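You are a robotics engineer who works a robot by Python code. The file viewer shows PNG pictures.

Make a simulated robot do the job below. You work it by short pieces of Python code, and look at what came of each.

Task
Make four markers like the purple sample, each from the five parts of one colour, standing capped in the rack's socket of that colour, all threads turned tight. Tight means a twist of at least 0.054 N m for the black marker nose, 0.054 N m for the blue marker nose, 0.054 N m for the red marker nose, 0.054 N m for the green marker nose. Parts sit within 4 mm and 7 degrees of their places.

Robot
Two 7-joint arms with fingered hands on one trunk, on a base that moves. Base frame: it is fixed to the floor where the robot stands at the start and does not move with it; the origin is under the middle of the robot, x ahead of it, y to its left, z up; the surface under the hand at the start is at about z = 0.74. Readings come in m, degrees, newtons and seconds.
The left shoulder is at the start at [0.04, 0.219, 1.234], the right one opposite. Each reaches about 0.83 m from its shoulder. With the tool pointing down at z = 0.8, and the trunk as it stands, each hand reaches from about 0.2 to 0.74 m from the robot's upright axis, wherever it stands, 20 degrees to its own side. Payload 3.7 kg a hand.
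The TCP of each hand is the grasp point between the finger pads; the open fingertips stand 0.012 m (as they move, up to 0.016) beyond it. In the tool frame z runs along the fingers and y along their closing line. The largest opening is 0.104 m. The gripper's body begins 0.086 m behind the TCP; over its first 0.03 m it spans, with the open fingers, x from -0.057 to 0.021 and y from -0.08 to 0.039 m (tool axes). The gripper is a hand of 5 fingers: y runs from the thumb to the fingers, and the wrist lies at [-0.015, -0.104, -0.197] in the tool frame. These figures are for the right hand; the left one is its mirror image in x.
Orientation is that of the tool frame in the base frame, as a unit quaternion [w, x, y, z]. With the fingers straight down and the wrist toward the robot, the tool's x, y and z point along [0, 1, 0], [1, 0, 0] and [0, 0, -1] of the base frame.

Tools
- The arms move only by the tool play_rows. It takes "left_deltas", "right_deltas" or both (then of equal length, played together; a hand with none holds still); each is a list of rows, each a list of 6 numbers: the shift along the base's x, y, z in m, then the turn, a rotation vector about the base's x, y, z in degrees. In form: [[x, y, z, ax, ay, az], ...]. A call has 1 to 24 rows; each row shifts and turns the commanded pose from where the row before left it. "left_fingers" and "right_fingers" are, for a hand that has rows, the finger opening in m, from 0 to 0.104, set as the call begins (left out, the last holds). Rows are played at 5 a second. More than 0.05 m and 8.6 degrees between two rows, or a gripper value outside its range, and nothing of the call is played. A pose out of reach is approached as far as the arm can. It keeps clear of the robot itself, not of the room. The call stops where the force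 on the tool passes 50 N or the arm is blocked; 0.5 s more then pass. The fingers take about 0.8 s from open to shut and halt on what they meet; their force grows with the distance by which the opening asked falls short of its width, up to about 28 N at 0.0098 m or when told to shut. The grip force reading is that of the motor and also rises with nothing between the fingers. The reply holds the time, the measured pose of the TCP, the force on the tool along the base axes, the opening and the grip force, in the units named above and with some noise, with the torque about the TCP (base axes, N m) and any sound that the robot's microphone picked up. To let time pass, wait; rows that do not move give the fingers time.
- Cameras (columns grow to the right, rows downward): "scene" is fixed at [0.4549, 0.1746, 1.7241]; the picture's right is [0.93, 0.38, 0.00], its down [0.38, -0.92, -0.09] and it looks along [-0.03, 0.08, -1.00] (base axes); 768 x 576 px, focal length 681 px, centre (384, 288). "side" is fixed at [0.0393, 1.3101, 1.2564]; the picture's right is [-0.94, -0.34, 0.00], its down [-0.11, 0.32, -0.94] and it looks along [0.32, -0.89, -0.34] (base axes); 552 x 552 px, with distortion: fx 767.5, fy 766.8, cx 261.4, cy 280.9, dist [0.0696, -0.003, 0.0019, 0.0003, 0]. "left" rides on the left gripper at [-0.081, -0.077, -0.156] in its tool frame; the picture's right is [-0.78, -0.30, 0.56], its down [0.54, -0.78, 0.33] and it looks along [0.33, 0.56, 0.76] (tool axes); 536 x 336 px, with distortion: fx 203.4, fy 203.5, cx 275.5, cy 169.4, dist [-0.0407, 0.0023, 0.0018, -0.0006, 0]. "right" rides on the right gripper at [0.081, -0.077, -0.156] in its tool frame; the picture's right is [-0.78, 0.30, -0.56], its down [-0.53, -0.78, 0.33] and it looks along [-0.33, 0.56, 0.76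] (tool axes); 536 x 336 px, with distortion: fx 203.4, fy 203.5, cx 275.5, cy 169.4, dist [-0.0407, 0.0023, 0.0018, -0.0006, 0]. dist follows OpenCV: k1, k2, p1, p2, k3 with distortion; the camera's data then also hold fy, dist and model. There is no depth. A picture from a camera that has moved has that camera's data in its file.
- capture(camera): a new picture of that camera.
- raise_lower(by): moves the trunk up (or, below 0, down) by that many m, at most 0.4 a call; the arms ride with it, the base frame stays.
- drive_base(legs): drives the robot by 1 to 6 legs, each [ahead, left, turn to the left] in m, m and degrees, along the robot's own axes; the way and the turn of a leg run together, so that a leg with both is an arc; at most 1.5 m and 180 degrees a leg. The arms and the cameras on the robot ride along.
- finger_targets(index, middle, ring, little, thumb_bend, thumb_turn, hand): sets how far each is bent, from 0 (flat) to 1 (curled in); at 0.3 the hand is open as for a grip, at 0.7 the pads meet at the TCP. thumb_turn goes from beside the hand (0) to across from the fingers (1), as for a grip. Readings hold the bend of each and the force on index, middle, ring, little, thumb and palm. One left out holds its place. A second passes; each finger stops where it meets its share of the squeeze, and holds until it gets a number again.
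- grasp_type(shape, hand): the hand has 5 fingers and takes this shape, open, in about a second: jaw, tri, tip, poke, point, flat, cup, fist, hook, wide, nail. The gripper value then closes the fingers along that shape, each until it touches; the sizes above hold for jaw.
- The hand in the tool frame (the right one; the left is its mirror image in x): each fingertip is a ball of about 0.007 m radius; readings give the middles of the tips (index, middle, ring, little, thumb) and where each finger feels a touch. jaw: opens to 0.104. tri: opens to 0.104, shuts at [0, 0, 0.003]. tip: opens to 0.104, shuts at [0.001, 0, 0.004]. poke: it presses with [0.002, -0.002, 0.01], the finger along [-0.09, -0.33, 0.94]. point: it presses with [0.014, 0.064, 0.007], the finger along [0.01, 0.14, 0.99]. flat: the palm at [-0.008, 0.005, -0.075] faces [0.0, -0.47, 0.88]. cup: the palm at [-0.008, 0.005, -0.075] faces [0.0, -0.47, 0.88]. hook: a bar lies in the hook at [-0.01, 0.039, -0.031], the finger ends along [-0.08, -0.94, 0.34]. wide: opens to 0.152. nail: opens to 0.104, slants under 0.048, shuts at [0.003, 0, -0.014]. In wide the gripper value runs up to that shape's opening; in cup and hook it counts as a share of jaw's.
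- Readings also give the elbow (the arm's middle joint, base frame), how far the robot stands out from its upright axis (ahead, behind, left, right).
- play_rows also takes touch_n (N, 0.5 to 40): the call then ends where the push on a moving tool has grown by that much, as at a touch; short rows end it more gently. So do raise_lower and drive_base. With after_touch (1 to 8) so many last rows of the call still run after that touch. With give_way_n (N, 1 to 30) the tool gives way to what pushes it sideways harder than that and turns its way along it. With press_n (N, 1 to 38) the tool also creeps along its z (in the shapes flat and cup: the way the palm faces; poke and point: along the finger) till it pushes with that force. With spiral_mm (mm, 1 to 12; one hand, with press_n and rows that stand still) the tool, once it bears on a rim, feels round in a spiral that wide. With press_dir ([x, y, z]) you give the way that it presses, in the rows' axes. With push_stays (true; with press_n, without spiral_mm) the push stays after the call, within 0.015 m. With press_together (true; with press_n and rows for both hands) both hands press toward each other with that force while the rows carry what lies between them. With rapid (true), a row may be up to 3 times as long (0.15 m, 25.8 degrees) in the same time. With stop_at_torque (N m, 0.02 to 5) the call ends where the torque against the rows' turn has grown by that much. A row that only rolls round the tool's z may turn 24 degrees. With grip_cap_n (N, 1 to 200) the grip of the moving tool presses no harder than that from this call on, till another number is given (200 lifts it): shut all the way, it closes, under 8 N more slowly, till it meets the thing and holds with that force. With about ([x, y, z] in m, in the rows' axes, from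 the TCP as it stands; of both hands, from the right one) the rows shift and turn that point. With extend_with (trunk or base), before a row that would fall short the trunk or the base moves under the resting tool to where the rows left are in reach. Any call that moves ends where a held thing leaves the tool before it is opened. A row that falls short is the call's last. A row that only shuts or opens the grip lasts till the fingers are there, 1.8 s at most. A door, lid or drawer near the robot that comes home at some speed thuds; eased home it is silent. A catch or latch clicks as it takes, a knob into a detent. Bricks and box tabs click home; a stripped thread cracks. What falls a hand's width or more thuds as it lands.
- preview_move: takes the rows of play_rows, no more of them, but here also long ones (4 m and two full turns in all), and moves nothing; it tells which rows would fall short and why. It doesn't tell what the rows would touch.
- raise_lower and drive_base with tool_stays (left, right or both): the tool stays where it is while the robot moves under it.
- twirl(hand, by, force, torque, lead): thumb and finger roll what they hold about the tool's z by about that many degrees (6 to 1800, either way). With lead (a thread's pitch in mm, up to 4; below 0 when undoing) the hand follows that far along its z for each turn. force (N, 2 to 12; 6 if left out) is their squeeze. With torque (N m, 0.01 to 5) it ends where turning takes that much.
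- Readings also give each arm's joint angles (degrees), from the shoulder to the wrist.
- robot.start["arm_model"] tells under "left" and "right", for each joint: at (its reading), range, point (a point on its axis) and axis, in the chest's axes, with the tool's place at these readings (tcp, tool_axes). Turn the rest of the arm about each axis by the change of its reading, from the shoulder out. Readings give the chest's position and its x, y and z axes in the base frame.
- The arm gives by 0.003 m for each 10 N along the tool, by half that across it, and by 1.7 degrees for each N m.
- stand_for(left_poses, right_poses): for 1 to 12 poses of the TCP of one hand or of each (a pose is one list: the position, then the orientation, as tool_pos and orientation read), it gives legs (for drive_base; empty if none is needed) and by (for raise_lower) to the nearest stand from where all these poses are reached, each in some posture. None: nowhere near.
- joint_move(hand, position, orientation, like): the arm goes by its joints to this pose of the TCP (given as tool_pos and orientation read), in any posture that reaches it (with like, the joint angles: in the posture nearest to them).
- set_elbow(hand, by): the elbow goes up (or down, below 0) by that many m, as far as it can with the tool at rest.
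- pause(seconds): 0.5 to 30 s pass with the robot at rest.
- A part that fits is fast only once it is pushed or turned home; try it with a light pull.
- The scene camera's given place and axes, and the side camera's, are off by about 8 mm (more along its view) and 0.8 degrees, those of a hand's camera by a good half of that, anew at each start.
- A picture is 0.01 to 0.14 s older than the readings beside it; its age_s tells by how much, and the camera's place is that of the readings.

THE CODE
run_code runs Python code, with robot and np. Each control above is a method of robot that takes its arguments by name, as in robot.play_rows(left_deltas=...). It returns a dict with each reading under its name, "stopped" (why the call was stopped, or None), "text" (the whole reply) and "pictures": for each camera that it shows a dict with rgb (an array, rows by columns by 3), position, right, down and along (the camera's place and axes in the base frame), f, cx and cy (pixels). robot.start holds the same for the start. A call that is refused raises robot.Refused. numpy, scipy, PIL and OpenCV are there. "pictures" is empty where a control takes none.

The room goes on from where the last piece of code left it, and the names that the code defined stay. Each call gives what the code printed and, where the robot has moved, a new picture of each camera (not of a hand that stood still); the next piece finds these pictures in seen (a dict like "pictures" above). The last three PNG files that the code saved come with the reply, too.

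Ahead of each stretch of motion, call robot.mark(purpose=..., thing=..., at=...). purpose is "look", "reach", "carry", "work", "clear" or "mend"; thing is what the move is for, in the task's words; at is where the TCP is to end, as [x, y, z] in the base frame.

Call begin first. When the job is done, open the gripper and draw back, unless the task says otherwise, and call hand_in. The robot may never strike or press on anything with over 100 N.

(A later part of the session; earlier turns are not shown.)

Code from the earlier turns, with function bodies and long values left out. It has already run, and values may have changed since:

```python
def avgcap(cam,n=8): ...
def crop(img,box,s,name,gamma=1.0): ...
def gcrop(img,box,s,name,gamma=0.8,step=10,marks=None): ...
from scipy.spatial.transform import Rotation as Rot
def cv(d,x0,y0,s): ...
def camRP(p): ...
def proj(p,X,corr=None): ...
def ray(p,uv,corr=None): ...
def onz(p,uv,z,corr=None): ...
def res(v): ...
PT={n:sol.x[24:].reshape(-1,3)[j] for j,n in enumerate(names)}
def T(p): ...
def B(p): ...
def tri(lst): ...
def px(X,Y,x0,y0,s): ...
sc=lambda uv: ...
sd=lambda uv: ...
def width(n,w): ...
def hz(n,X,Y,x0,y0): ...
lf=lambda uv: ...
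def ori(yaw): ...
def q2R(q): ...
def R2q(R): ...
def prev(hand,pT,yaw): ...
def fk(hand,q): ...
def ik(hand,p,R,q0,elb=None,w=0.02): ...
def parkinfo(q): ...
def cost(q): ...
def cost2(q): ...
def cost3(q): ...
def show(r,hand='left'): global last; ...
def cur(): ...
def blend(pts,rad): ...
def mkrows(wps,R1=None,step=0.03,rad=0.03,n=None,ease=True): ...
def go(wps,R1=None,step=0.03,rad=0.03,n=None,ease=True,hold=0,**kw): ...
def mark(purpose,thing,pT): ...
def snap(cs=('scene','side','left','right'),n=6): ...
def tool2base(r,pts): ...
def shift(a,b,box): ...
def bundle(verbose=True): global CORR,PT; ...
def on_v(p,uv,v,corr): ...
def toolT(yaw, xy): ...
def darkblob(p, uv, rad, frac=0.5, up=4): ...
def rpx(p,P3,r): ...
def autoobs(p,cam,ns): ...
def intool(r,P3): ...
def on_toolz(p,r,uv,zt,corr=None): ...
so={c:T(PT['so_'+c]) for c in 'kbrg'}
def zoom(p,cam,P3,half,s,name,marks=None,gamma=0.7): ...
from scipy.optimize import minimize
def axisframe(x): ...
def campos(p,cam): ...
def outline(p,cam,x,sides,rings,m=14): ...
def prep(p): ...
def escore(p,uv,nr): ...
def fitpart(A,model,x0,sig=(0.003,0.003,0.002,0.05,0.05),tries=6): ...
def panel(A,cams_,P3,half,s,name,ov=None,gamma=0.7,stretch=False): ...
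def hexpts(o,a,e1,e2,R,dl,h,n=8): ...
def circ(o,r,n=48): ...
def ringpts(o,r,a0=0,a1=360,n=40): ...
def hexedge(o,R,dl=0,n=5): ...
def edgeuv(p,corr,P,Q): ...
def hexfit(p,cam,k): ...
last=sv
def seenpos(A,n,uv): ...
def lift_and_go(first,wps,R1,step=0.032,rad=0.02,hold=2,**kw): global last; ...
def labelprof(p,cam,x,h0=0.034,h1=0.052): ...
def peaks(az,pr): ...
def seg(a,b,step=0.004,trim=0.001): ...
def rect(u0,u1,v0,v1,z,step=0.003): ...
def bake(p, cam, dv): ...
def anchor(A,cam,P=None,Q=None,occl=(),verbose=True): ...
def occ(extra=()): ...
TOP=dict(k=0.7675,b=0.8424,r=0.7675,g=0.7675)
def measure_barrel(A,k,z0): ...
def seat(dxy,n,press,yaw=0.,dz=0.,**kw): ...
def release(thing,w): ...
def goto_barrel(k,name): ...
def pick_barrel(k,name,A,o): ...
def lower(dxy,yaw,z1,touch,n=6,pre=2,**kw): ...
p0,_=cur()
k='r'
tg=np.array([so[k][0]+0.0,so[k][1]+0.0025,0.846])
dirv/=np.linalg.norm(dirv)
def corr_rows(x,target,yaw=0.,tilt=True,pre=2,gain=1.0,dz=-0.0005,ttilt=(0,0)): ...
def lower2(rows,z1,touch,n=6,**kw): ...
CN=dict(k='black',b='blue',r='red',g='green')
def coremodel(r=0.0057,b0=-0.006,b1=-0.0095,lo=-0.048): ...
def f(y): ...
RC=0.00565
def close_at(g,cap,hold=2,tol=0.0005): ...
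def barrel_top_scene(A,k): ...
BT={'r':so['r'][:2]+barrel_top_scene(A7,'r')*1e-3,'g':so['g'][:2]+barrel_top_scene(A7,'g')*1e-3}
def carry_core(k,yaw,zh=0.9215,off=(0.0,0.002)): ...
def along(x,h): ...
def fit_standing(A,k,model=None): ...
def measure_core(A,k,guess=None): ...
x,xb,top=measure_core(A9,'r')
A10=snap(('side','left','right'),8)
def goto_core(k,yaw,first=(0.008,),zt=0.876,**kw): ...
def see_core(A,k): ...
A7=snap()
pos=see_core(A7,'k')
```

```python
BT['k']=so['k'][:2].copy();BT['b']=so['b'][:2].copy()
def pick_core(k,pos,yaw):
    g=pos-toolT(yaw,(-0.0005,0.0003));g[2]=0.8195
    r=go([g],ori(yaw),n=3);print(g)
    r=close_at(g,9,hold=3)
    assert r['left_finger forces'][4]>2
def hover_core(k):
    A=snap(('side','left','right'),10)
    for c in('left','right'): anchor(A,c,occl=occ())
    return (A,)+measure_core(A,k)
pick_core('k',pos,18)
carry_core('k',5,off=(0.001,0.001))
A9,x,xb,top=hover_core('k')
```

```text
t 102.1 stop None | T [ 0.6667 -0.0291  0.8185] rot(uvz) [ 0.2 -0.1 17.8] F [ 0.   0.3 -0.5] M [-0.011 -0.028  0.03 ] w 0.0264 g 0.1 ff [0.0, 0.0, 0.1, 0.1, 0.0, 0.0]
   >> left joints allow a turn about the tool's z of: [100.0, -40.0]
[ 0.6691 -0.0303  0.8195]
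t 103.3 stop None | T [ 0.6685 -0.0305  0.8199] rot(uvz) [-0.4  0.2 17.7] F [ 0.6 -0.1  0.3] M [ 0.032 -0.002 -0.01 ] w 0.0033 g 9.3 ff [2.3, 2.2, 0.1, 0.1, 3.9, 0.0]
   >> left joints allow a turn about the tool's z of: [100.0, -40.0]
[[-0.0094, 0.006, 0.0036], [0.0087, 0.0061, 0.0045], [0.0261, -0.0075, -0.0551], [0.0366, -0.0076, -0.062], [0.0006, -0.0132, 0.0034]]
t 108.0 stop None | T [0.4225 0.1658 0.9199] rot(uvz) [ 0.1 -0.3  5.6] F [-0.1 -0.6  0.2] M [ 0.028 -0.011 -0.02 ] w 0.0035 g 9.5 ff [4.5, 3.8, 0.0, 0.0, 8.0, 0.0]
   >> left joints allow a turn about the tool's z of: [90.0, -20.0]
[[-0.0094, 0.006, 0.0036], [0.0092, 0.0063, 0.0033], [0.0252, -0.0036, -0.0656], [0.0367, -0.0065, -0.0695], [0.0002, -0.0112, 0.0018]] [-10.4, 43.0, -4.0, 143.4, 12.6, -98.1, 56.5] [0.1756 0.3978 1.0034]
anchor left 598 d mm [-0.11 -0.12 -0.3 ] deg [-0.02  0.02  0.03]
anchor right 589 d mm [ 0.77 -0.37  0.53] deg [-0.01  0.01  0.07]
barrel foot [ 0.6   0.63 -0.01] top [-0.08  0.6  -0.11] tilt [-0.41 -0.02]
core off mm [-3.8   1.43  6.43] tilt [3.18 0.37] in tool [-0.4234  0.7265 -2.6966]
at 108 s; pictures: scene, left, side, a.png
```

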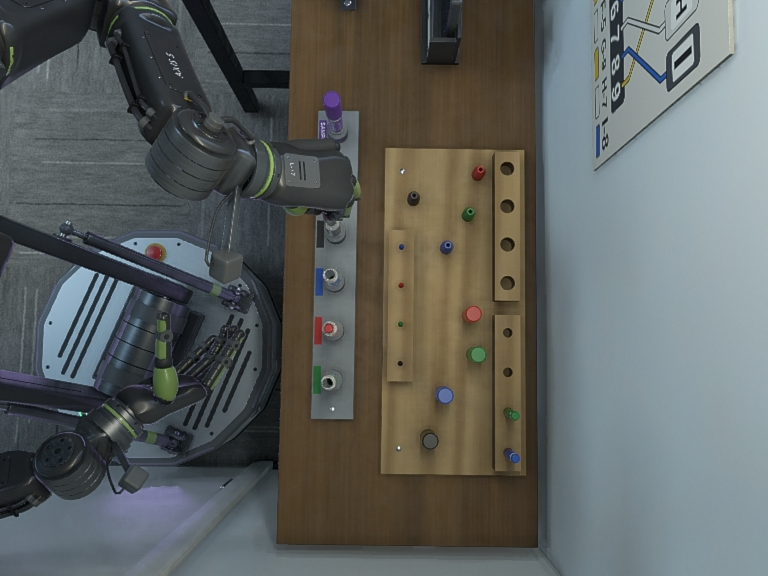

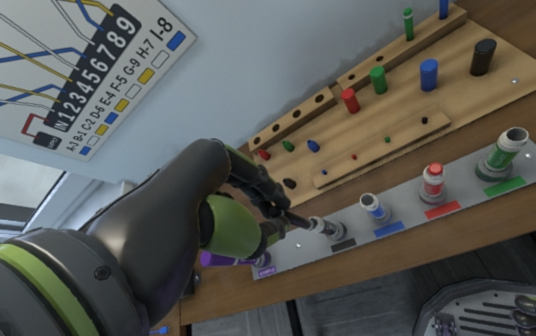

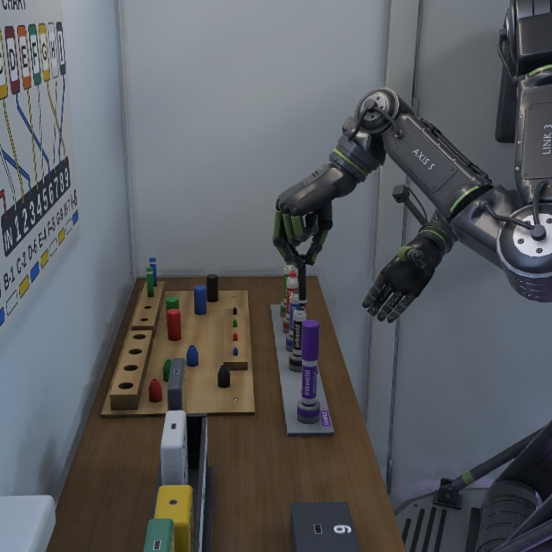

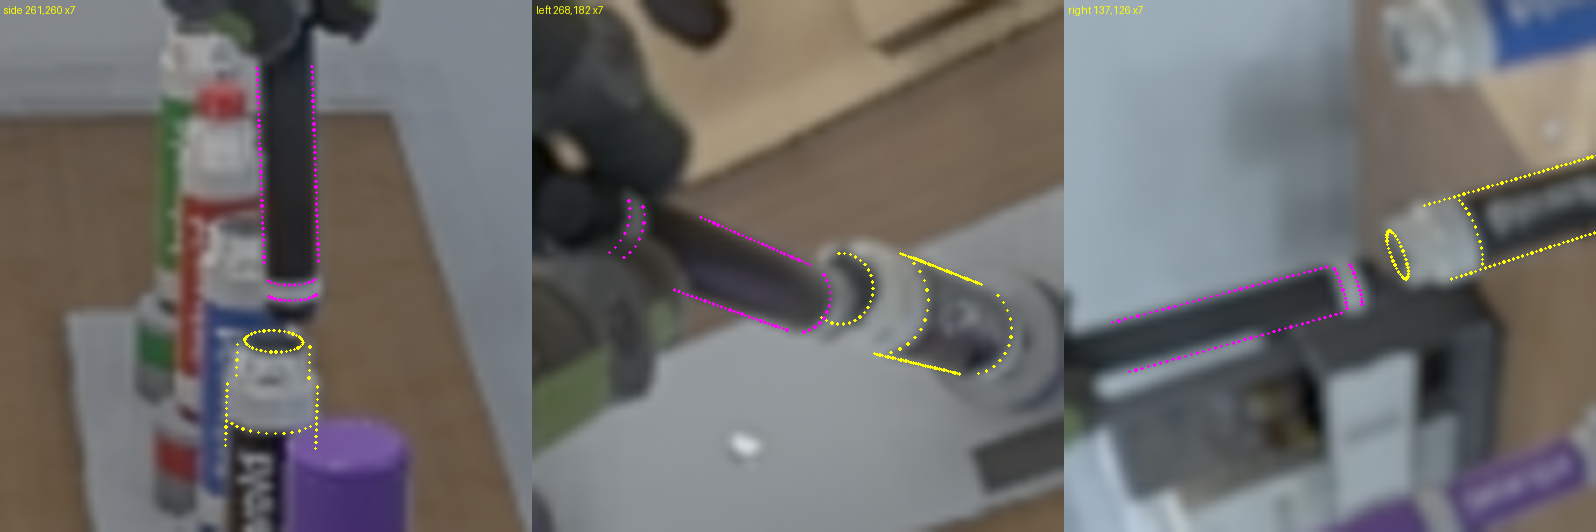

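```python
def align_core(k,x,xb,top,gap=0.003,yaw=0.):
    rows=corr_rows(x,top,pre=3,dz=-(x[2]-top[2]-gap)/3,ttilt=xb[3:]*0.5,yaw=yaw)+[[0.]*6]*2
    t=robot.preview_move(left_deltas=rows)['text'];assert t.startswith('every'),t
    r=robot.play_rows(left_deltas=rows);show(r);return hover_core(k)
def insert_core(k,x,top):
    e=(top-x[:3])*[1,1,0];assert np.linalg.norm(e)<0.0016,e
    p0,_=cur();z1=p0[2]-(x[2]-top[2])-0.0580
    d=[float(v) for v in B(e*0.7)]
    r=lower2([[d[0],d[1],-0.001,0,0,0],[0,0,-0.003,0,0,0],[0,0,-0.004,0,0,0]],z1,3,n=9);return r
A9,x,xb,top=align_core('k',x,xb,top)
r=insert_core('k',x,top)
A10=snap(('side','left','right'),8)
panel(A10,['side','left','right'],B(top),34,8,'b.png')
```

```text
t 109.6 stop None | T [0.4241 0.163  0.9167] rot(uvz) [ 0.4 -3.8  5.4] F [-0.8 -0.7  0.1] M [ 0.019 -0.007  0.   ] w 0.0038 g 9.3 ff [4.7, 3.7, 0.1, 0.1, 7.7, 0.1]
   >> left joints allow a turn about the tool's z of: [280.0, -60.0]
anchor left 592 d mm [-0.27 -0.81  0.31] deg [-0.09 -0.   -0.07]
anchor right 589 d mm [ 0.22 -0.24  0.76] deg [-0.06 -0.02  0.02]
barrel foot [ 0.39  0.82 -0.12] top [ 0.04  0.44 -0.22] tilt [-0.21 -0.23]
core off mm [ 4.26 -2.02  3.04] tilt [-3.16  2.38] in tool [ 1.474  -0.5524 -2.3825]
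Traceback (most recent call last):
  File "code58", line 12, in <module>
    r=insert_core('k',x,top)
  File "code58", line 7, in insert_core
    e=(top-x[:3])*[1,1,0];assert np.linalg.norm(e)<0.0016,e
                                 ^^^^^^^^^^^^^^^^^^^^^^^^
AssertionError: [-0.0043  0.002  -0.    ]
at 110 s; pictures: scene, left, side, a.png
```

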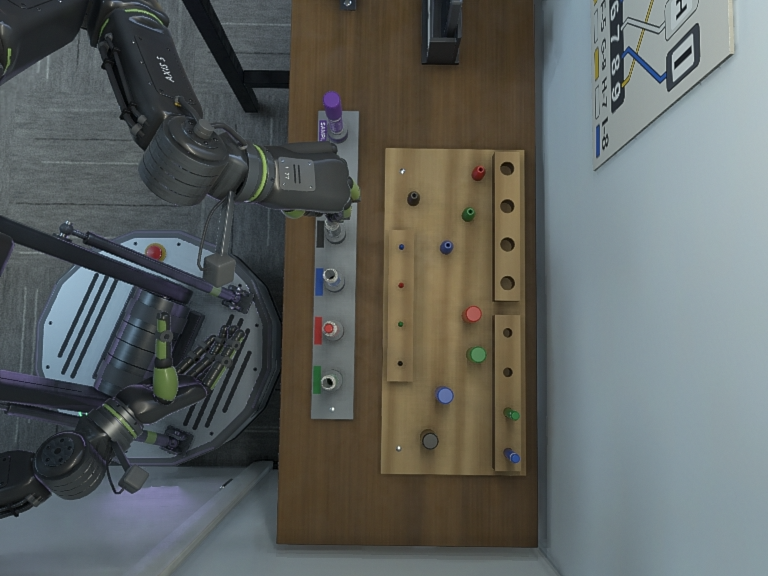

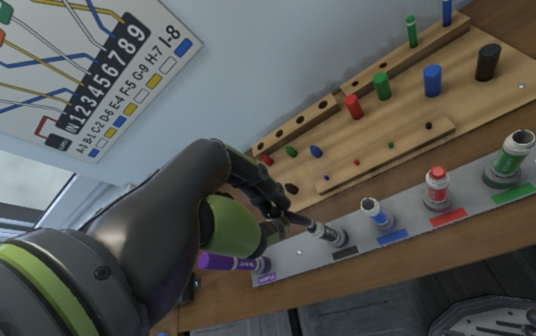

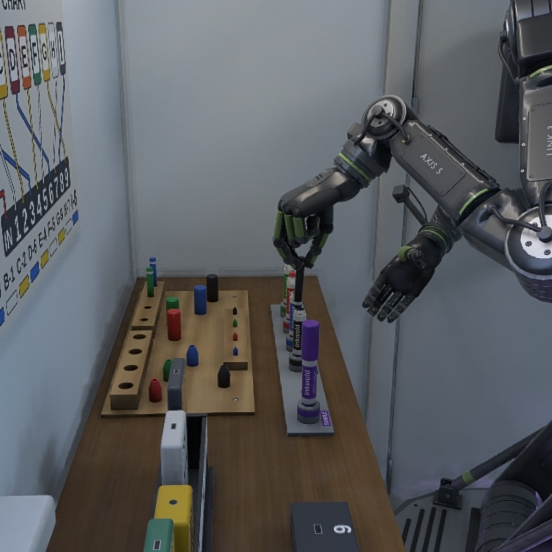

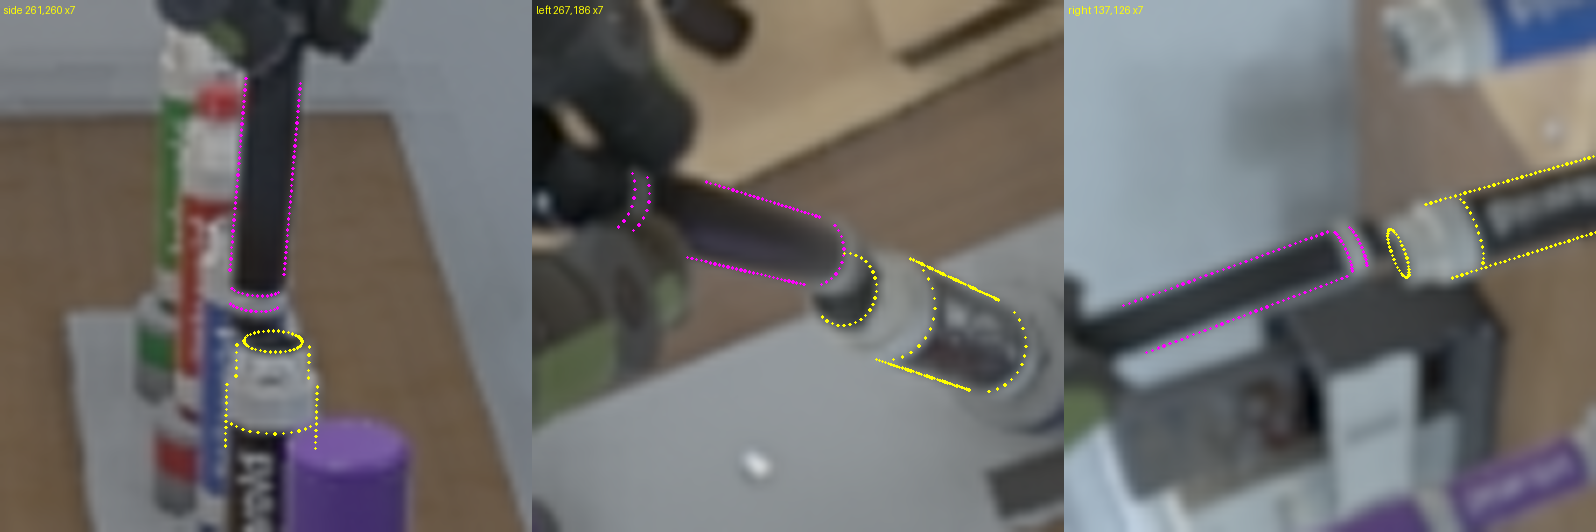

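```python
print(last['left_fingertips'])
A9,x,xb,top=align_core('k',x,xb,top,gap=0.0025);print(last['left_fingertips'])
r=insert_core('k',x,top)
A10=snap(('side','left','right'),8)
panel(A10,['side','left','right'],B(top),34,8,'b.png')
```

```text
[[-0.0095, 0.0053, 0.0028], [0.0092, 0.0063, 0.0033], [0.0252, -0.0036, -0.0656], [0.0367, -0.0065, -0.0695], [-0.0002, -0.0124, 0.003]]
t 110.6 stop None | T [0.423  0.1615 0.9161] rot(uvz) [ 3.  -0.6  5.5] F [-0.2  0.2 -1. ] M [ 0.019 -0.007  0.   ] w 0.0038 g 9.0 ff [4.7, 3.9, 0.1, 0.0, 7.7, 0.0]
   >> left joints allow a turn about the tool's z of: [270.0, -50.0]
anchor left 583 d mm [-0.43 -0.8  -0.5 ] deg [-0.12 -0.03 -0.06]
anchor right 589 d mm [ 0.19 -0.38  0.69] deg [-0.04 -0.03  0.03]
barrel foot [0.64 0.5  0.02] top [-0.3   0.27 -0.08] tilt [-0.57 -0.14]
core off mm [ 0.02 -0.    2.14] tilt [-0.32 -0.27] in tool [ 1.5006 -0.4735 -2.2869]
[[-0.0095, 0.0053, 0.0028], [0.0092, 0.0063, 0.0033], [0.0252, -0.0036, -0.0656], [0.0367, -0.0065, -0.0695], [-0.0002, -0.0124, 0.003]]
t 113.8 stop None | T [0.424  0.1624 0.8565] rot(uvz) [ 2.9 -0.5  5.4] F [-0.6 -0.9  0.1] M [ 0.015 -0.017  0.   ] w 0.0038 g 9.1 ff [4.8, 3.9, 0.0, 0.0, 7.7, 0.0]
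   >> left joints allow a turn about the tool's z of: [260.0, -70.0]
[[-0.0089, 0.0048, 0.0026], [0.0092, 0.0063, 0.0033], [0.0252, -0.0036, -0.0656], [0.0367, -0.0065, -0.0695], [-0.0002, -0.0124, 0.003]]
at 114 s; pictures: scene, left, side, a.png, b.png
```

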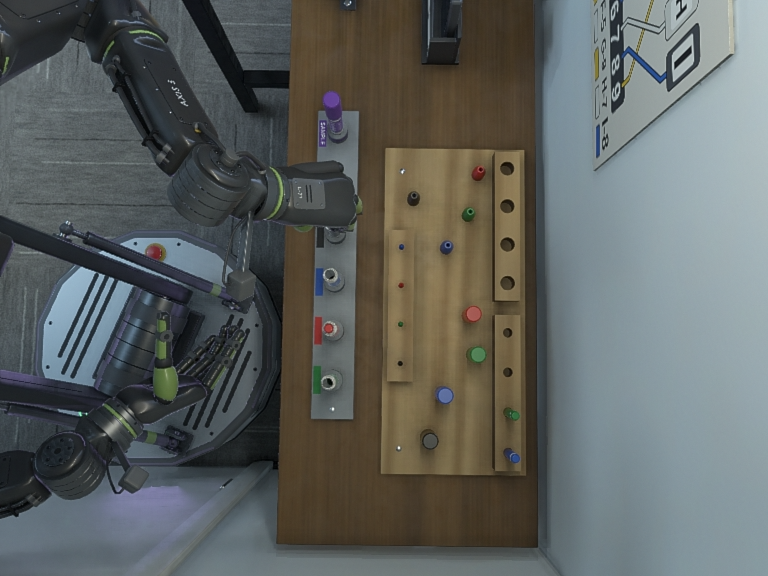

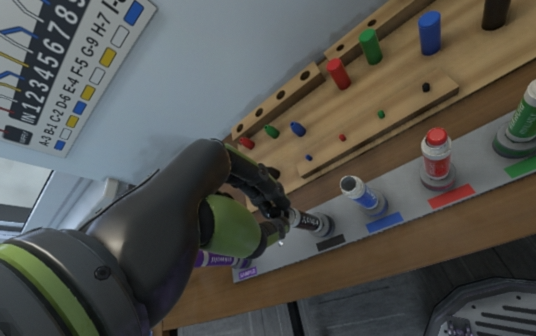

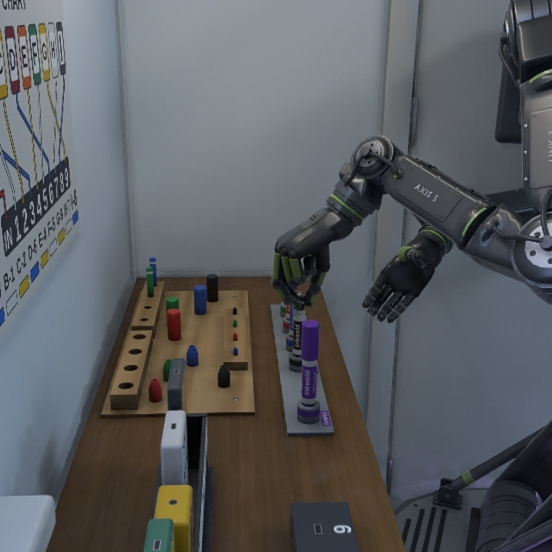

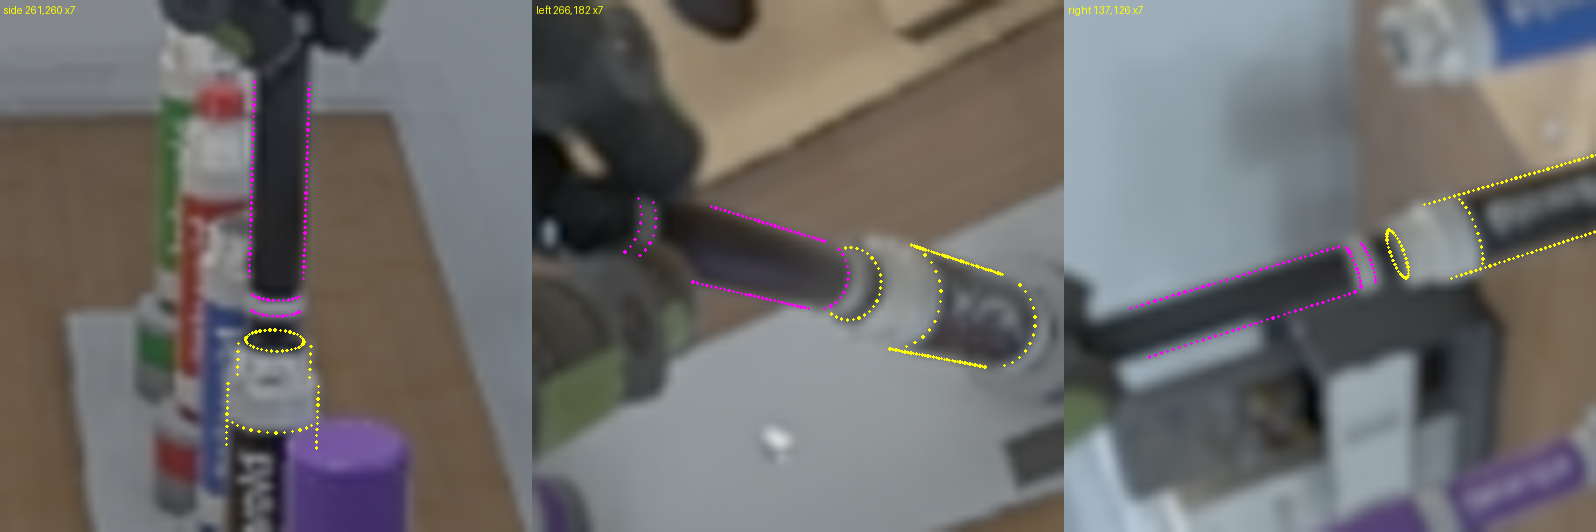

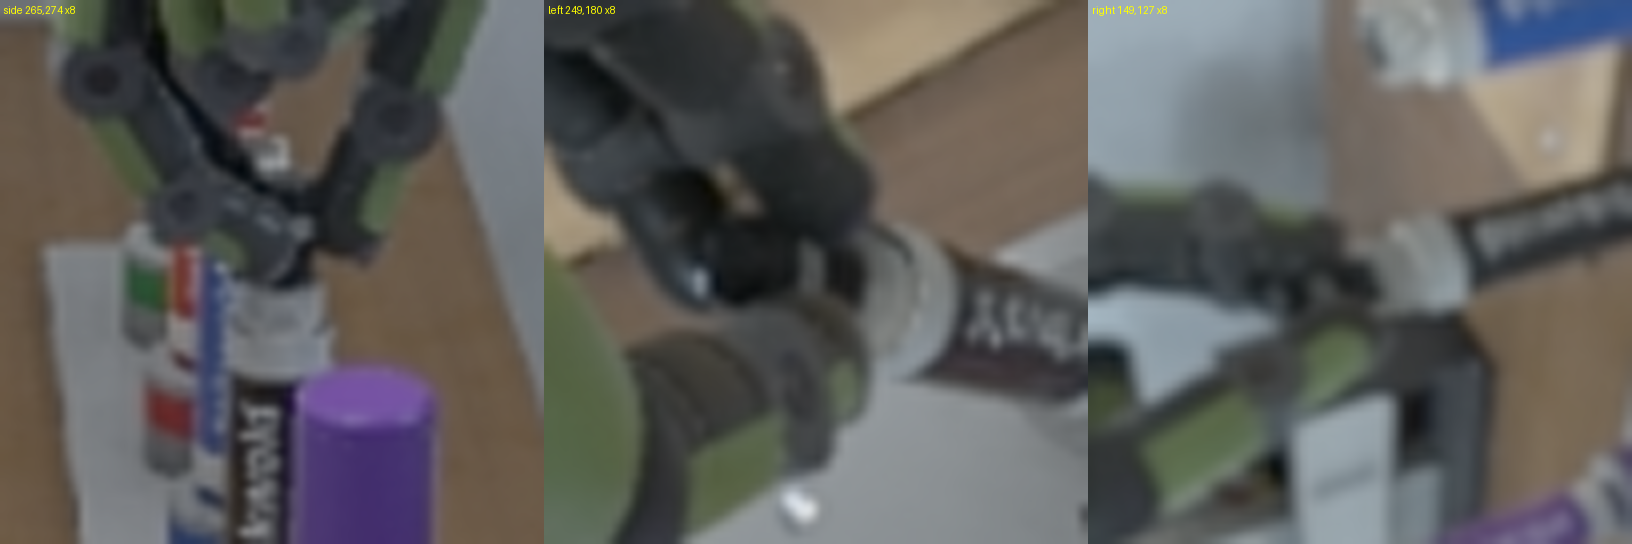

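```python
release('black marker ink core',0.026);TOP['k']=0.849
goto_core('g',14)
A7=snap()
pos=see_core(A7,'g')
panel(A7,['side','right'],B([*so['k'][:2],0.84]),30,9,'c.png')
assert np.abs(pos-T(PT['co_g'])).max()<0.0035
pick_core('g',pos,14)
carry_core('g',-2,off=(0.002,0.001))
A9,x,xb,top=hover_core('g')
```

```text
t 115.3 stop None | T [0.4241 0.1624 0.8568] rot(uvz) [ 3.  -0.7  5.5] F [-0.1 -0.4 -0.6] M [0.013 0.006 0.02 ] w 0.0263 g 0.0 ff [0.0, 0.0, 0.1, 0.1, 0.0, 0.0]
   >> left joints allow a turn about the tool's z of: [260.0, -70.0]
t 119.7 stop None | T [ 0.6661 -0.0863  0.8367] rot(uvz) [-0.1  0.1 13.4] F [-0.3  0.2  0.2] M [0.007 0.019 0.03 ] w 0.0263 g 0.1 ff [0.1, 0.0, 0.0, 0.1, 0.0, 0.1]
   >> left joints allow a turn about the tool's z of: [90.0, -30.0]
[ 0.6683 -0.0872  0.8195] [47.4, 4.0, -34.0, 54.3, -5.4, -75.9, 62.3] [0.35   0.1091 1.0308]
core seen at [0.46 1.56]
t 120.8 stop None | T [ 0.6693 -0.0851  0.8204] rot(uvz) [-0.   0.3 14.5] F [ 0.1  0.5 -0.3] M [-0.004 -0.009  0.   ] w 0.0263 g 0.1 ff [0.0, 0.0, 0.0, 0.0, 0.0, 0.0]
   >> left joints allow a turn about the tool's z of: [90.0, -20.0]
[ 0.6683 -0.0852  0.8195]
t 122.9 stop None | T [ 0.6682 -0.0865  0.8203] rot(uvz) [-0.1  0.1 14.5] F [-0.3  0.1 -0.4] M [-0.039  0.037  0.01 ] w 0.0023 g 9.0 ff [5.5, 5.9, 0.0, 0.0, 8.4, 0.1]
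   >> left joints allow a turn about the tool's z of: [90.0, -20.0]
[[-0.0091, 0.0091, 0.0039], [0.0079, 0.0064, 0.0038], [0.0254, -0.0062, -0.0637], [0.0361, -0.007, -0.0681], [-0.0006, -0.0099, 0.0029]]
t 126.3 stop None | T [ 0.4259 -0.0447  0.9222] rot(uvz) [ 0.1 -0.2 -2.1] F [ 0.9  0.5 -0.2] M [-0.009  0.004  0.   ] w 0.0026 g 6.5 ff [5.2, 4.0, 0.0, 0.0, 5.7, 0.0]
   >> left joints allow a turn about the tool's z of: [260.0, 0.0]
[[-0.0092, 0.0095, 0.0041], [0.0083, 0.0057, 0.0046], [0.0246, -0.0052, -0.065], [0.0377, -0.0064, -0.0697], [0.0002, -0.009, 0.0031]] [24.1, 17.6, -43.1, 125.2, -4.0, -113.1, 59.9] [0.2784 0.2132 0.9612]
anchor left 524 d mm [-0.71 -0.93 -0.82] deg [-0.12  0.08 -0.06]
anchor right 588 d mm [ 0.27 -0.77 -0.18] deg [-0.1   0.01 -0.02]
barrel foot [ 0.65  0.1  -0.37] top [ 0.25  0.21 -0.47] tilt [-0.25  0.07]
core off mm [-0.48  0.26  7.74] tilt [3.71 0.09] in tool [-2.2693  1.8709 -1.3151]
at 126 s; pictures: scene, left, side, b.png, c.png, a.png
```

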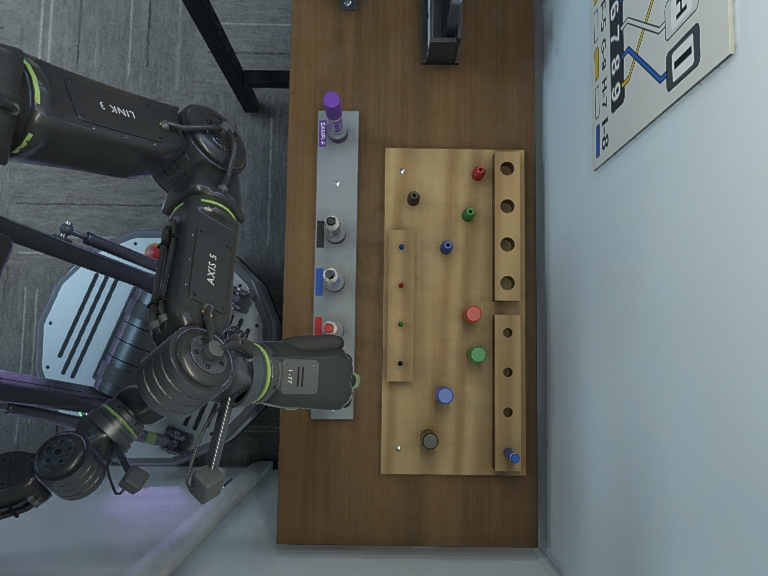

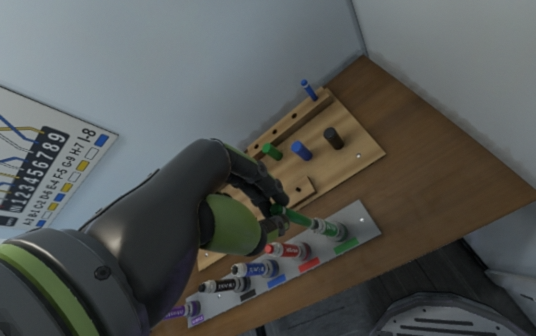

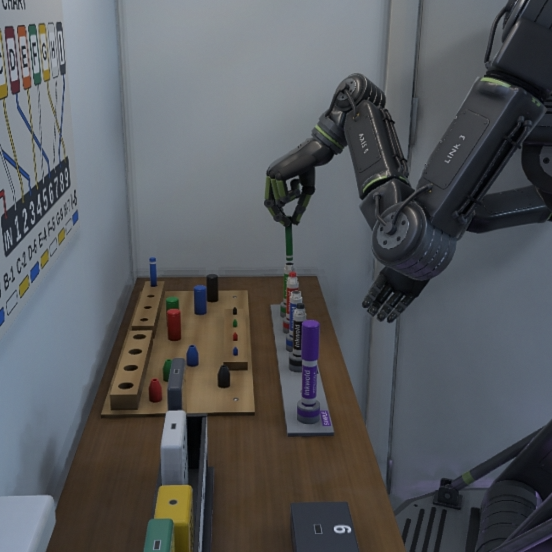

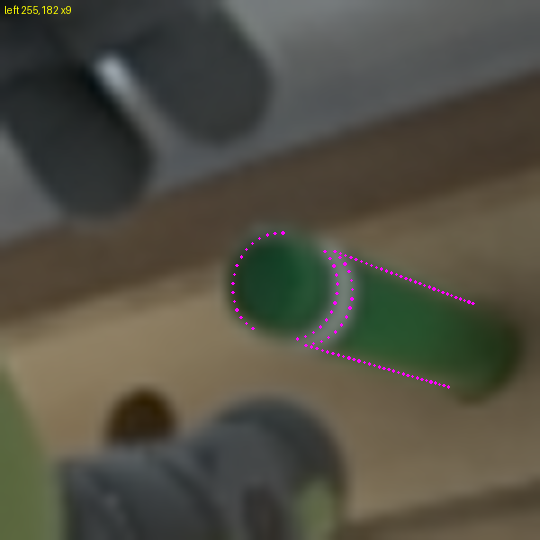

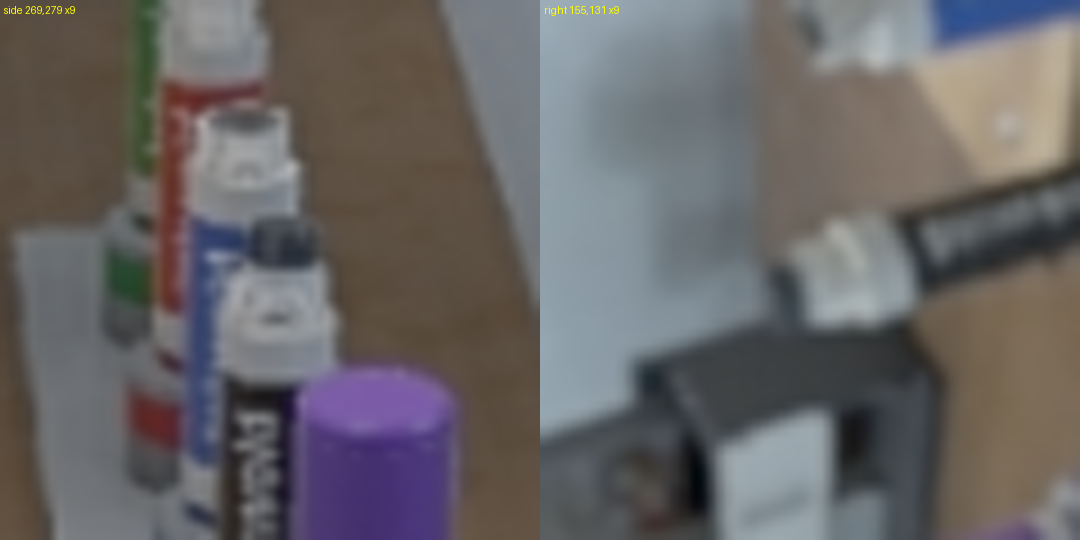

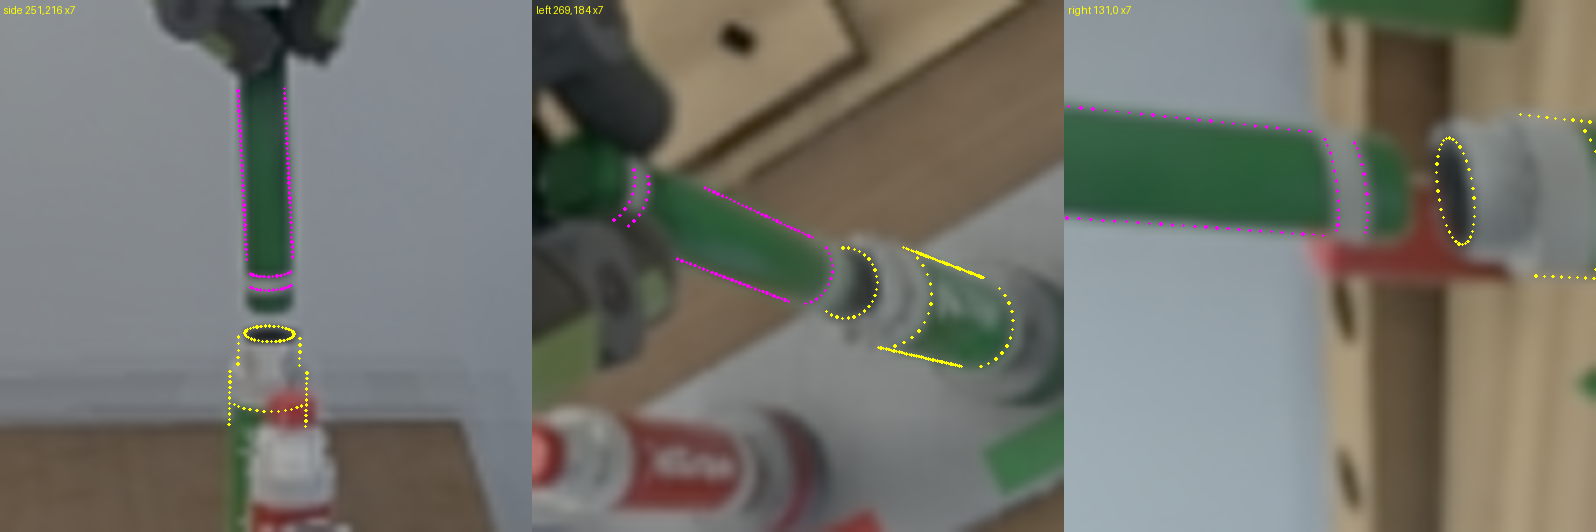

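```python
A9,x,xb,top=align_core('g',x,xb,top,gap=0.0025);print(last['left_fingertips'])
r=insert_core('g',x,top)
A10=snap(('side','left','right'),8)
panel(A10,['side','left','right'],B(top),34,8,'b.png')
```

```text
t 127.3 stop None | T [ 0.4224 -0.0461  0.9182] rot(uvz) [ 0.2 -3.9 -2. ] F [ 0.7 -0.1  0.4] M [-0.013 -0.006 -0.01 ] w 0.0029 g 6.4 ff [5.2, 4.1, 0.0, 0.0, 5.7, 0.1]
   >> left joints allow a turn about the tool's z of: [270.0, -30.0]
anchor left 531 d mm [-0.55 -1.51  0.8 ] deg [-0.02  0.05 -0.17]
anchor right 588 d mm [0.63 0.07 1.28] deg [-0.03 -0.08  0.06]
barrel foot [ 0.6   0.19 -0.23] top [-0.14  0.18 -0.33] tilt [-0.45 -0.01]
core off mm [ 0.77 -0.54  2.5 ] tilt [-0.05  0.32] in tool [-1.4417  1.4176 -0.2743]
[[-0.0092, 0.0095, 0.0041], [0.0083, 0.0057, 0.0046], [0.0246, -0.0052, -0.065], [0.0377, -0.0064, -0.0697], [0.0002, -0.009, 0.0031]]
t 130.5 stop None | T [ 0.4207 -0.0461  0.8556] rot(uvz) [ 0.2 -3.9 -2. ] F [0.3 0.1 0.1] M [ 0.006 -0.013  0.05 ] w 0.0029 g 5.8 ff [5.2, 4.1, 0.1, 0.0, 5.5, 0.1]
   >> left joints allow a turn about the tool's z of: [270.0, -40.0]
[[-0.0092, 0.0095, 0.0041], [0.0083, 0.0057, 0.0046], [0.0246, -0.0052, -0.065], [0.0377, -0.0064, -0.0697], [0.0002, -0.009, 0.0031]]
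at 130 s; pictures: scene, left, side, a.png, b.png
```

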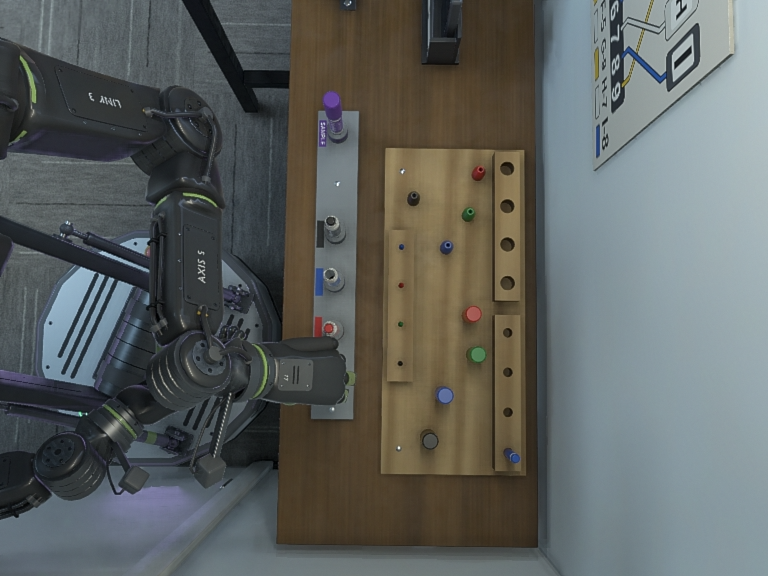

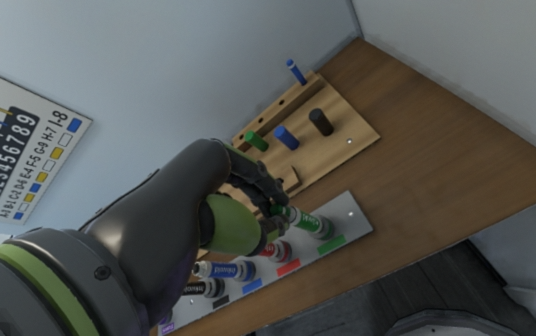

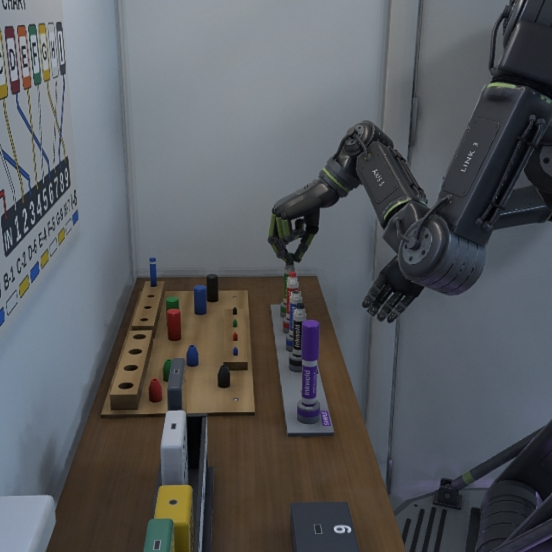

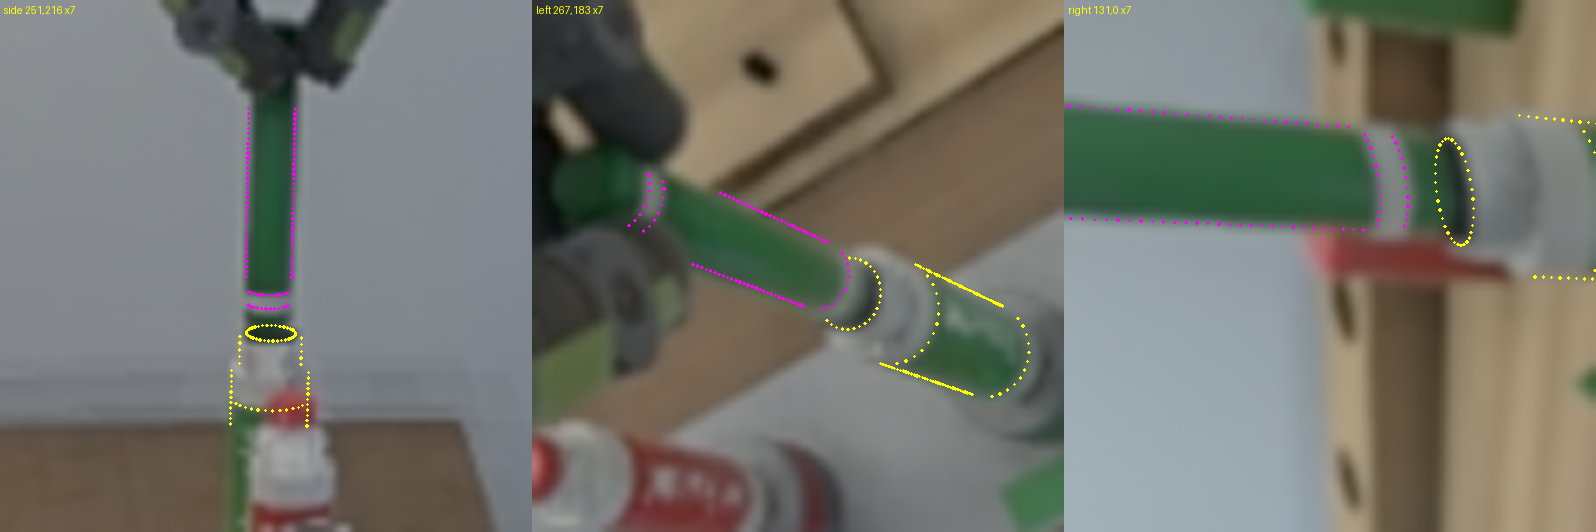

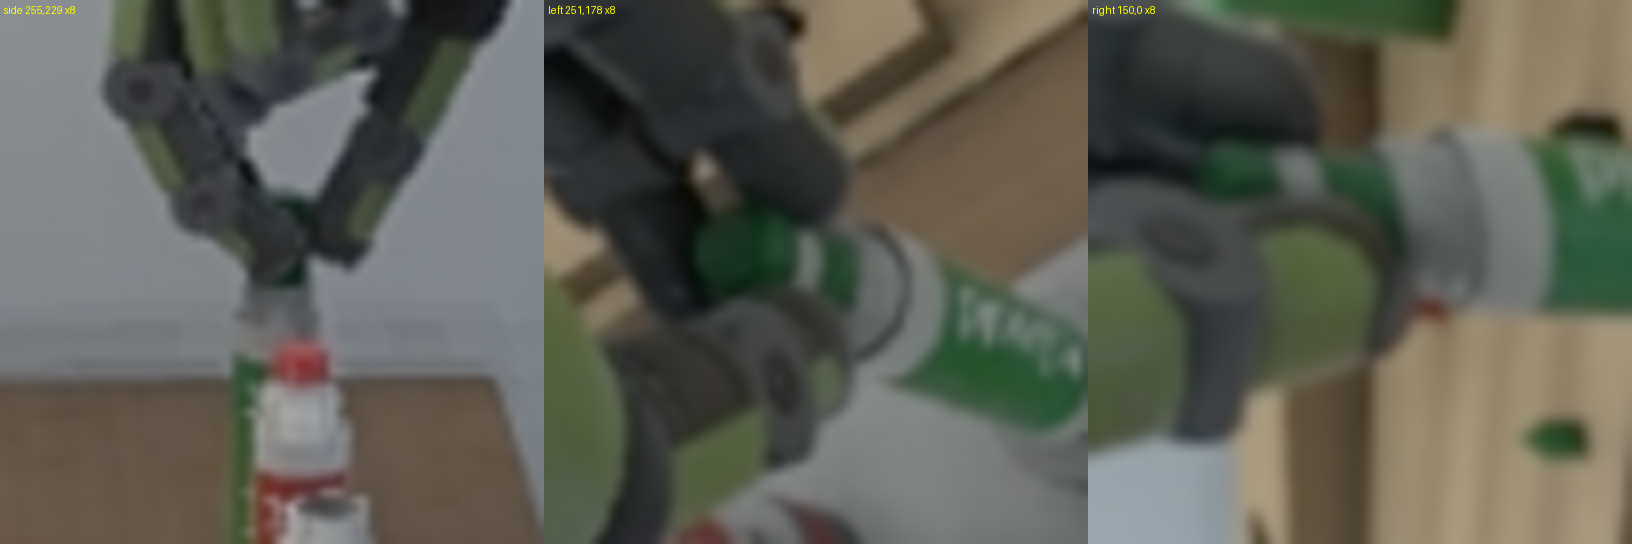

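```python
release('green marker ink core',0.026);TOP['g']=0.849
goto_core('b',8)
A7=snap()
pos=see_core(A7,'b')
panel(A7,['side','right'],B([*so['g'][:2],0.84]),30,9,'c.png')
assert np.abs(pos-T(PT['co_b'])).max()<0.0035
pick_core('b',pos,8)
k='b';p0,_=cur();tg=np.array([BT[k][0]-0.001,BT[k][1]+0.001,0.9205])
mark('carry',CN[k]+' marker ink core',[tg[0],tg[1],0.857])
dirv=(p0-tg)*[1,1,0];dirv/=np.linalg.norm(dirv)
R1=Rot.from_rotvec(B([0,np.radians(-3),0]))*ori(5)
r=lift_and_go([0.008,0.012,0.014],[p0+[0,0,0.06],tg+dirv*0.10+[0,0,0.012],tg+dirv*0.012+[0,0,0.012],tg],R1,rad=0.03);print(r['left_fingertips'],r['left_joint angles'])
A9,x,xb,top=hover_core('b')
```

```text
t 132.0 stop None | T [ 0.4206 -0.046   0.8556] rot(uvz) [ 0.2 -3.7 -2.1] F [0.4 0.5 0.6] M [-0.004 -0.009  0.01 ] w 0.0274 g 0.0 ff [0.1, 0.1, 0.0, 0.0, 0.1, 0.0]
   >> left joints allow a turn about the tool's z of: [270.0, -40.0]
t 135.1 stop None | T [ 0.6701 -0.1393  0.8387] rot(uvz) [ 0.3 -0.4  7.7] F [-0.6  0.4 -0.7] M [ 0.006 -0.013  0.   ] w 0.0274 g 0.0 ff [0.0, 0.0, 0.1, 0.1, 0.0, 0.0]
   >> left joints allow a turn about the tool's z of: [70.0, -10.0]
[ 0.6683 -0.1422  0.8195] [54.6, -1.5, -41.0, 40.6, -1.3, -68.6, 62.9] [0.3605 0.0706 1.0641]
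core seen at [0.38 2.31]
t 136.1 stop None | T [ 0.6694 -0.1411  0.8207] rot(uvz) [-0.2  0.1  8.4] F [ 0.5 -0.1  0.8] M [ 0.041 -0.005 -0.03 ] w 0.0274 g 0.1 ff [0.1, 0.0, 0.0, 0.0, 0.0, 0.1]
   >> left joints allow a turn about the tool's z of: [70.0, -10.0]
[ 0.6683 -0.1395  0.8195]
t 137.4 stop None | T [ 0.668  -0.1389  0.82  ] rot(uvz) [-0.3  0.1  8.4] F [-0.3  0.  -0.8] M [0.004 0.009 0.   ] w 0.0026 g 7.8 ff [1.2, 0.4, 0.0, 0.0, 1.3, 0.1]
   >> left joints allow a turn about the tool's z of: [70.0, -10.0]
[[-0.0093, 0.0079, 0.0043], [0.009, 0.007, 0.0041], [0.0255, -0.0068, -0.055], [0.0363, -0.0093, -0.0607], [-0.0005, -0.0127, 0.0042]]
Traceback (most recent call last):
  File "code62", line 8, in <module>
    pick_core('b',pos,8)
    ~~~~~~~~~^^^^^^^^^^^
  File "code57", line 7, in pick_core
    assert r['left_finger forces'][4]>2
           ^^^^^^^^^^^^^^^^^^^^^^^^^^^^
AssertionError
at 137 s; pictures: scene, left, side, b.png, c.png
```

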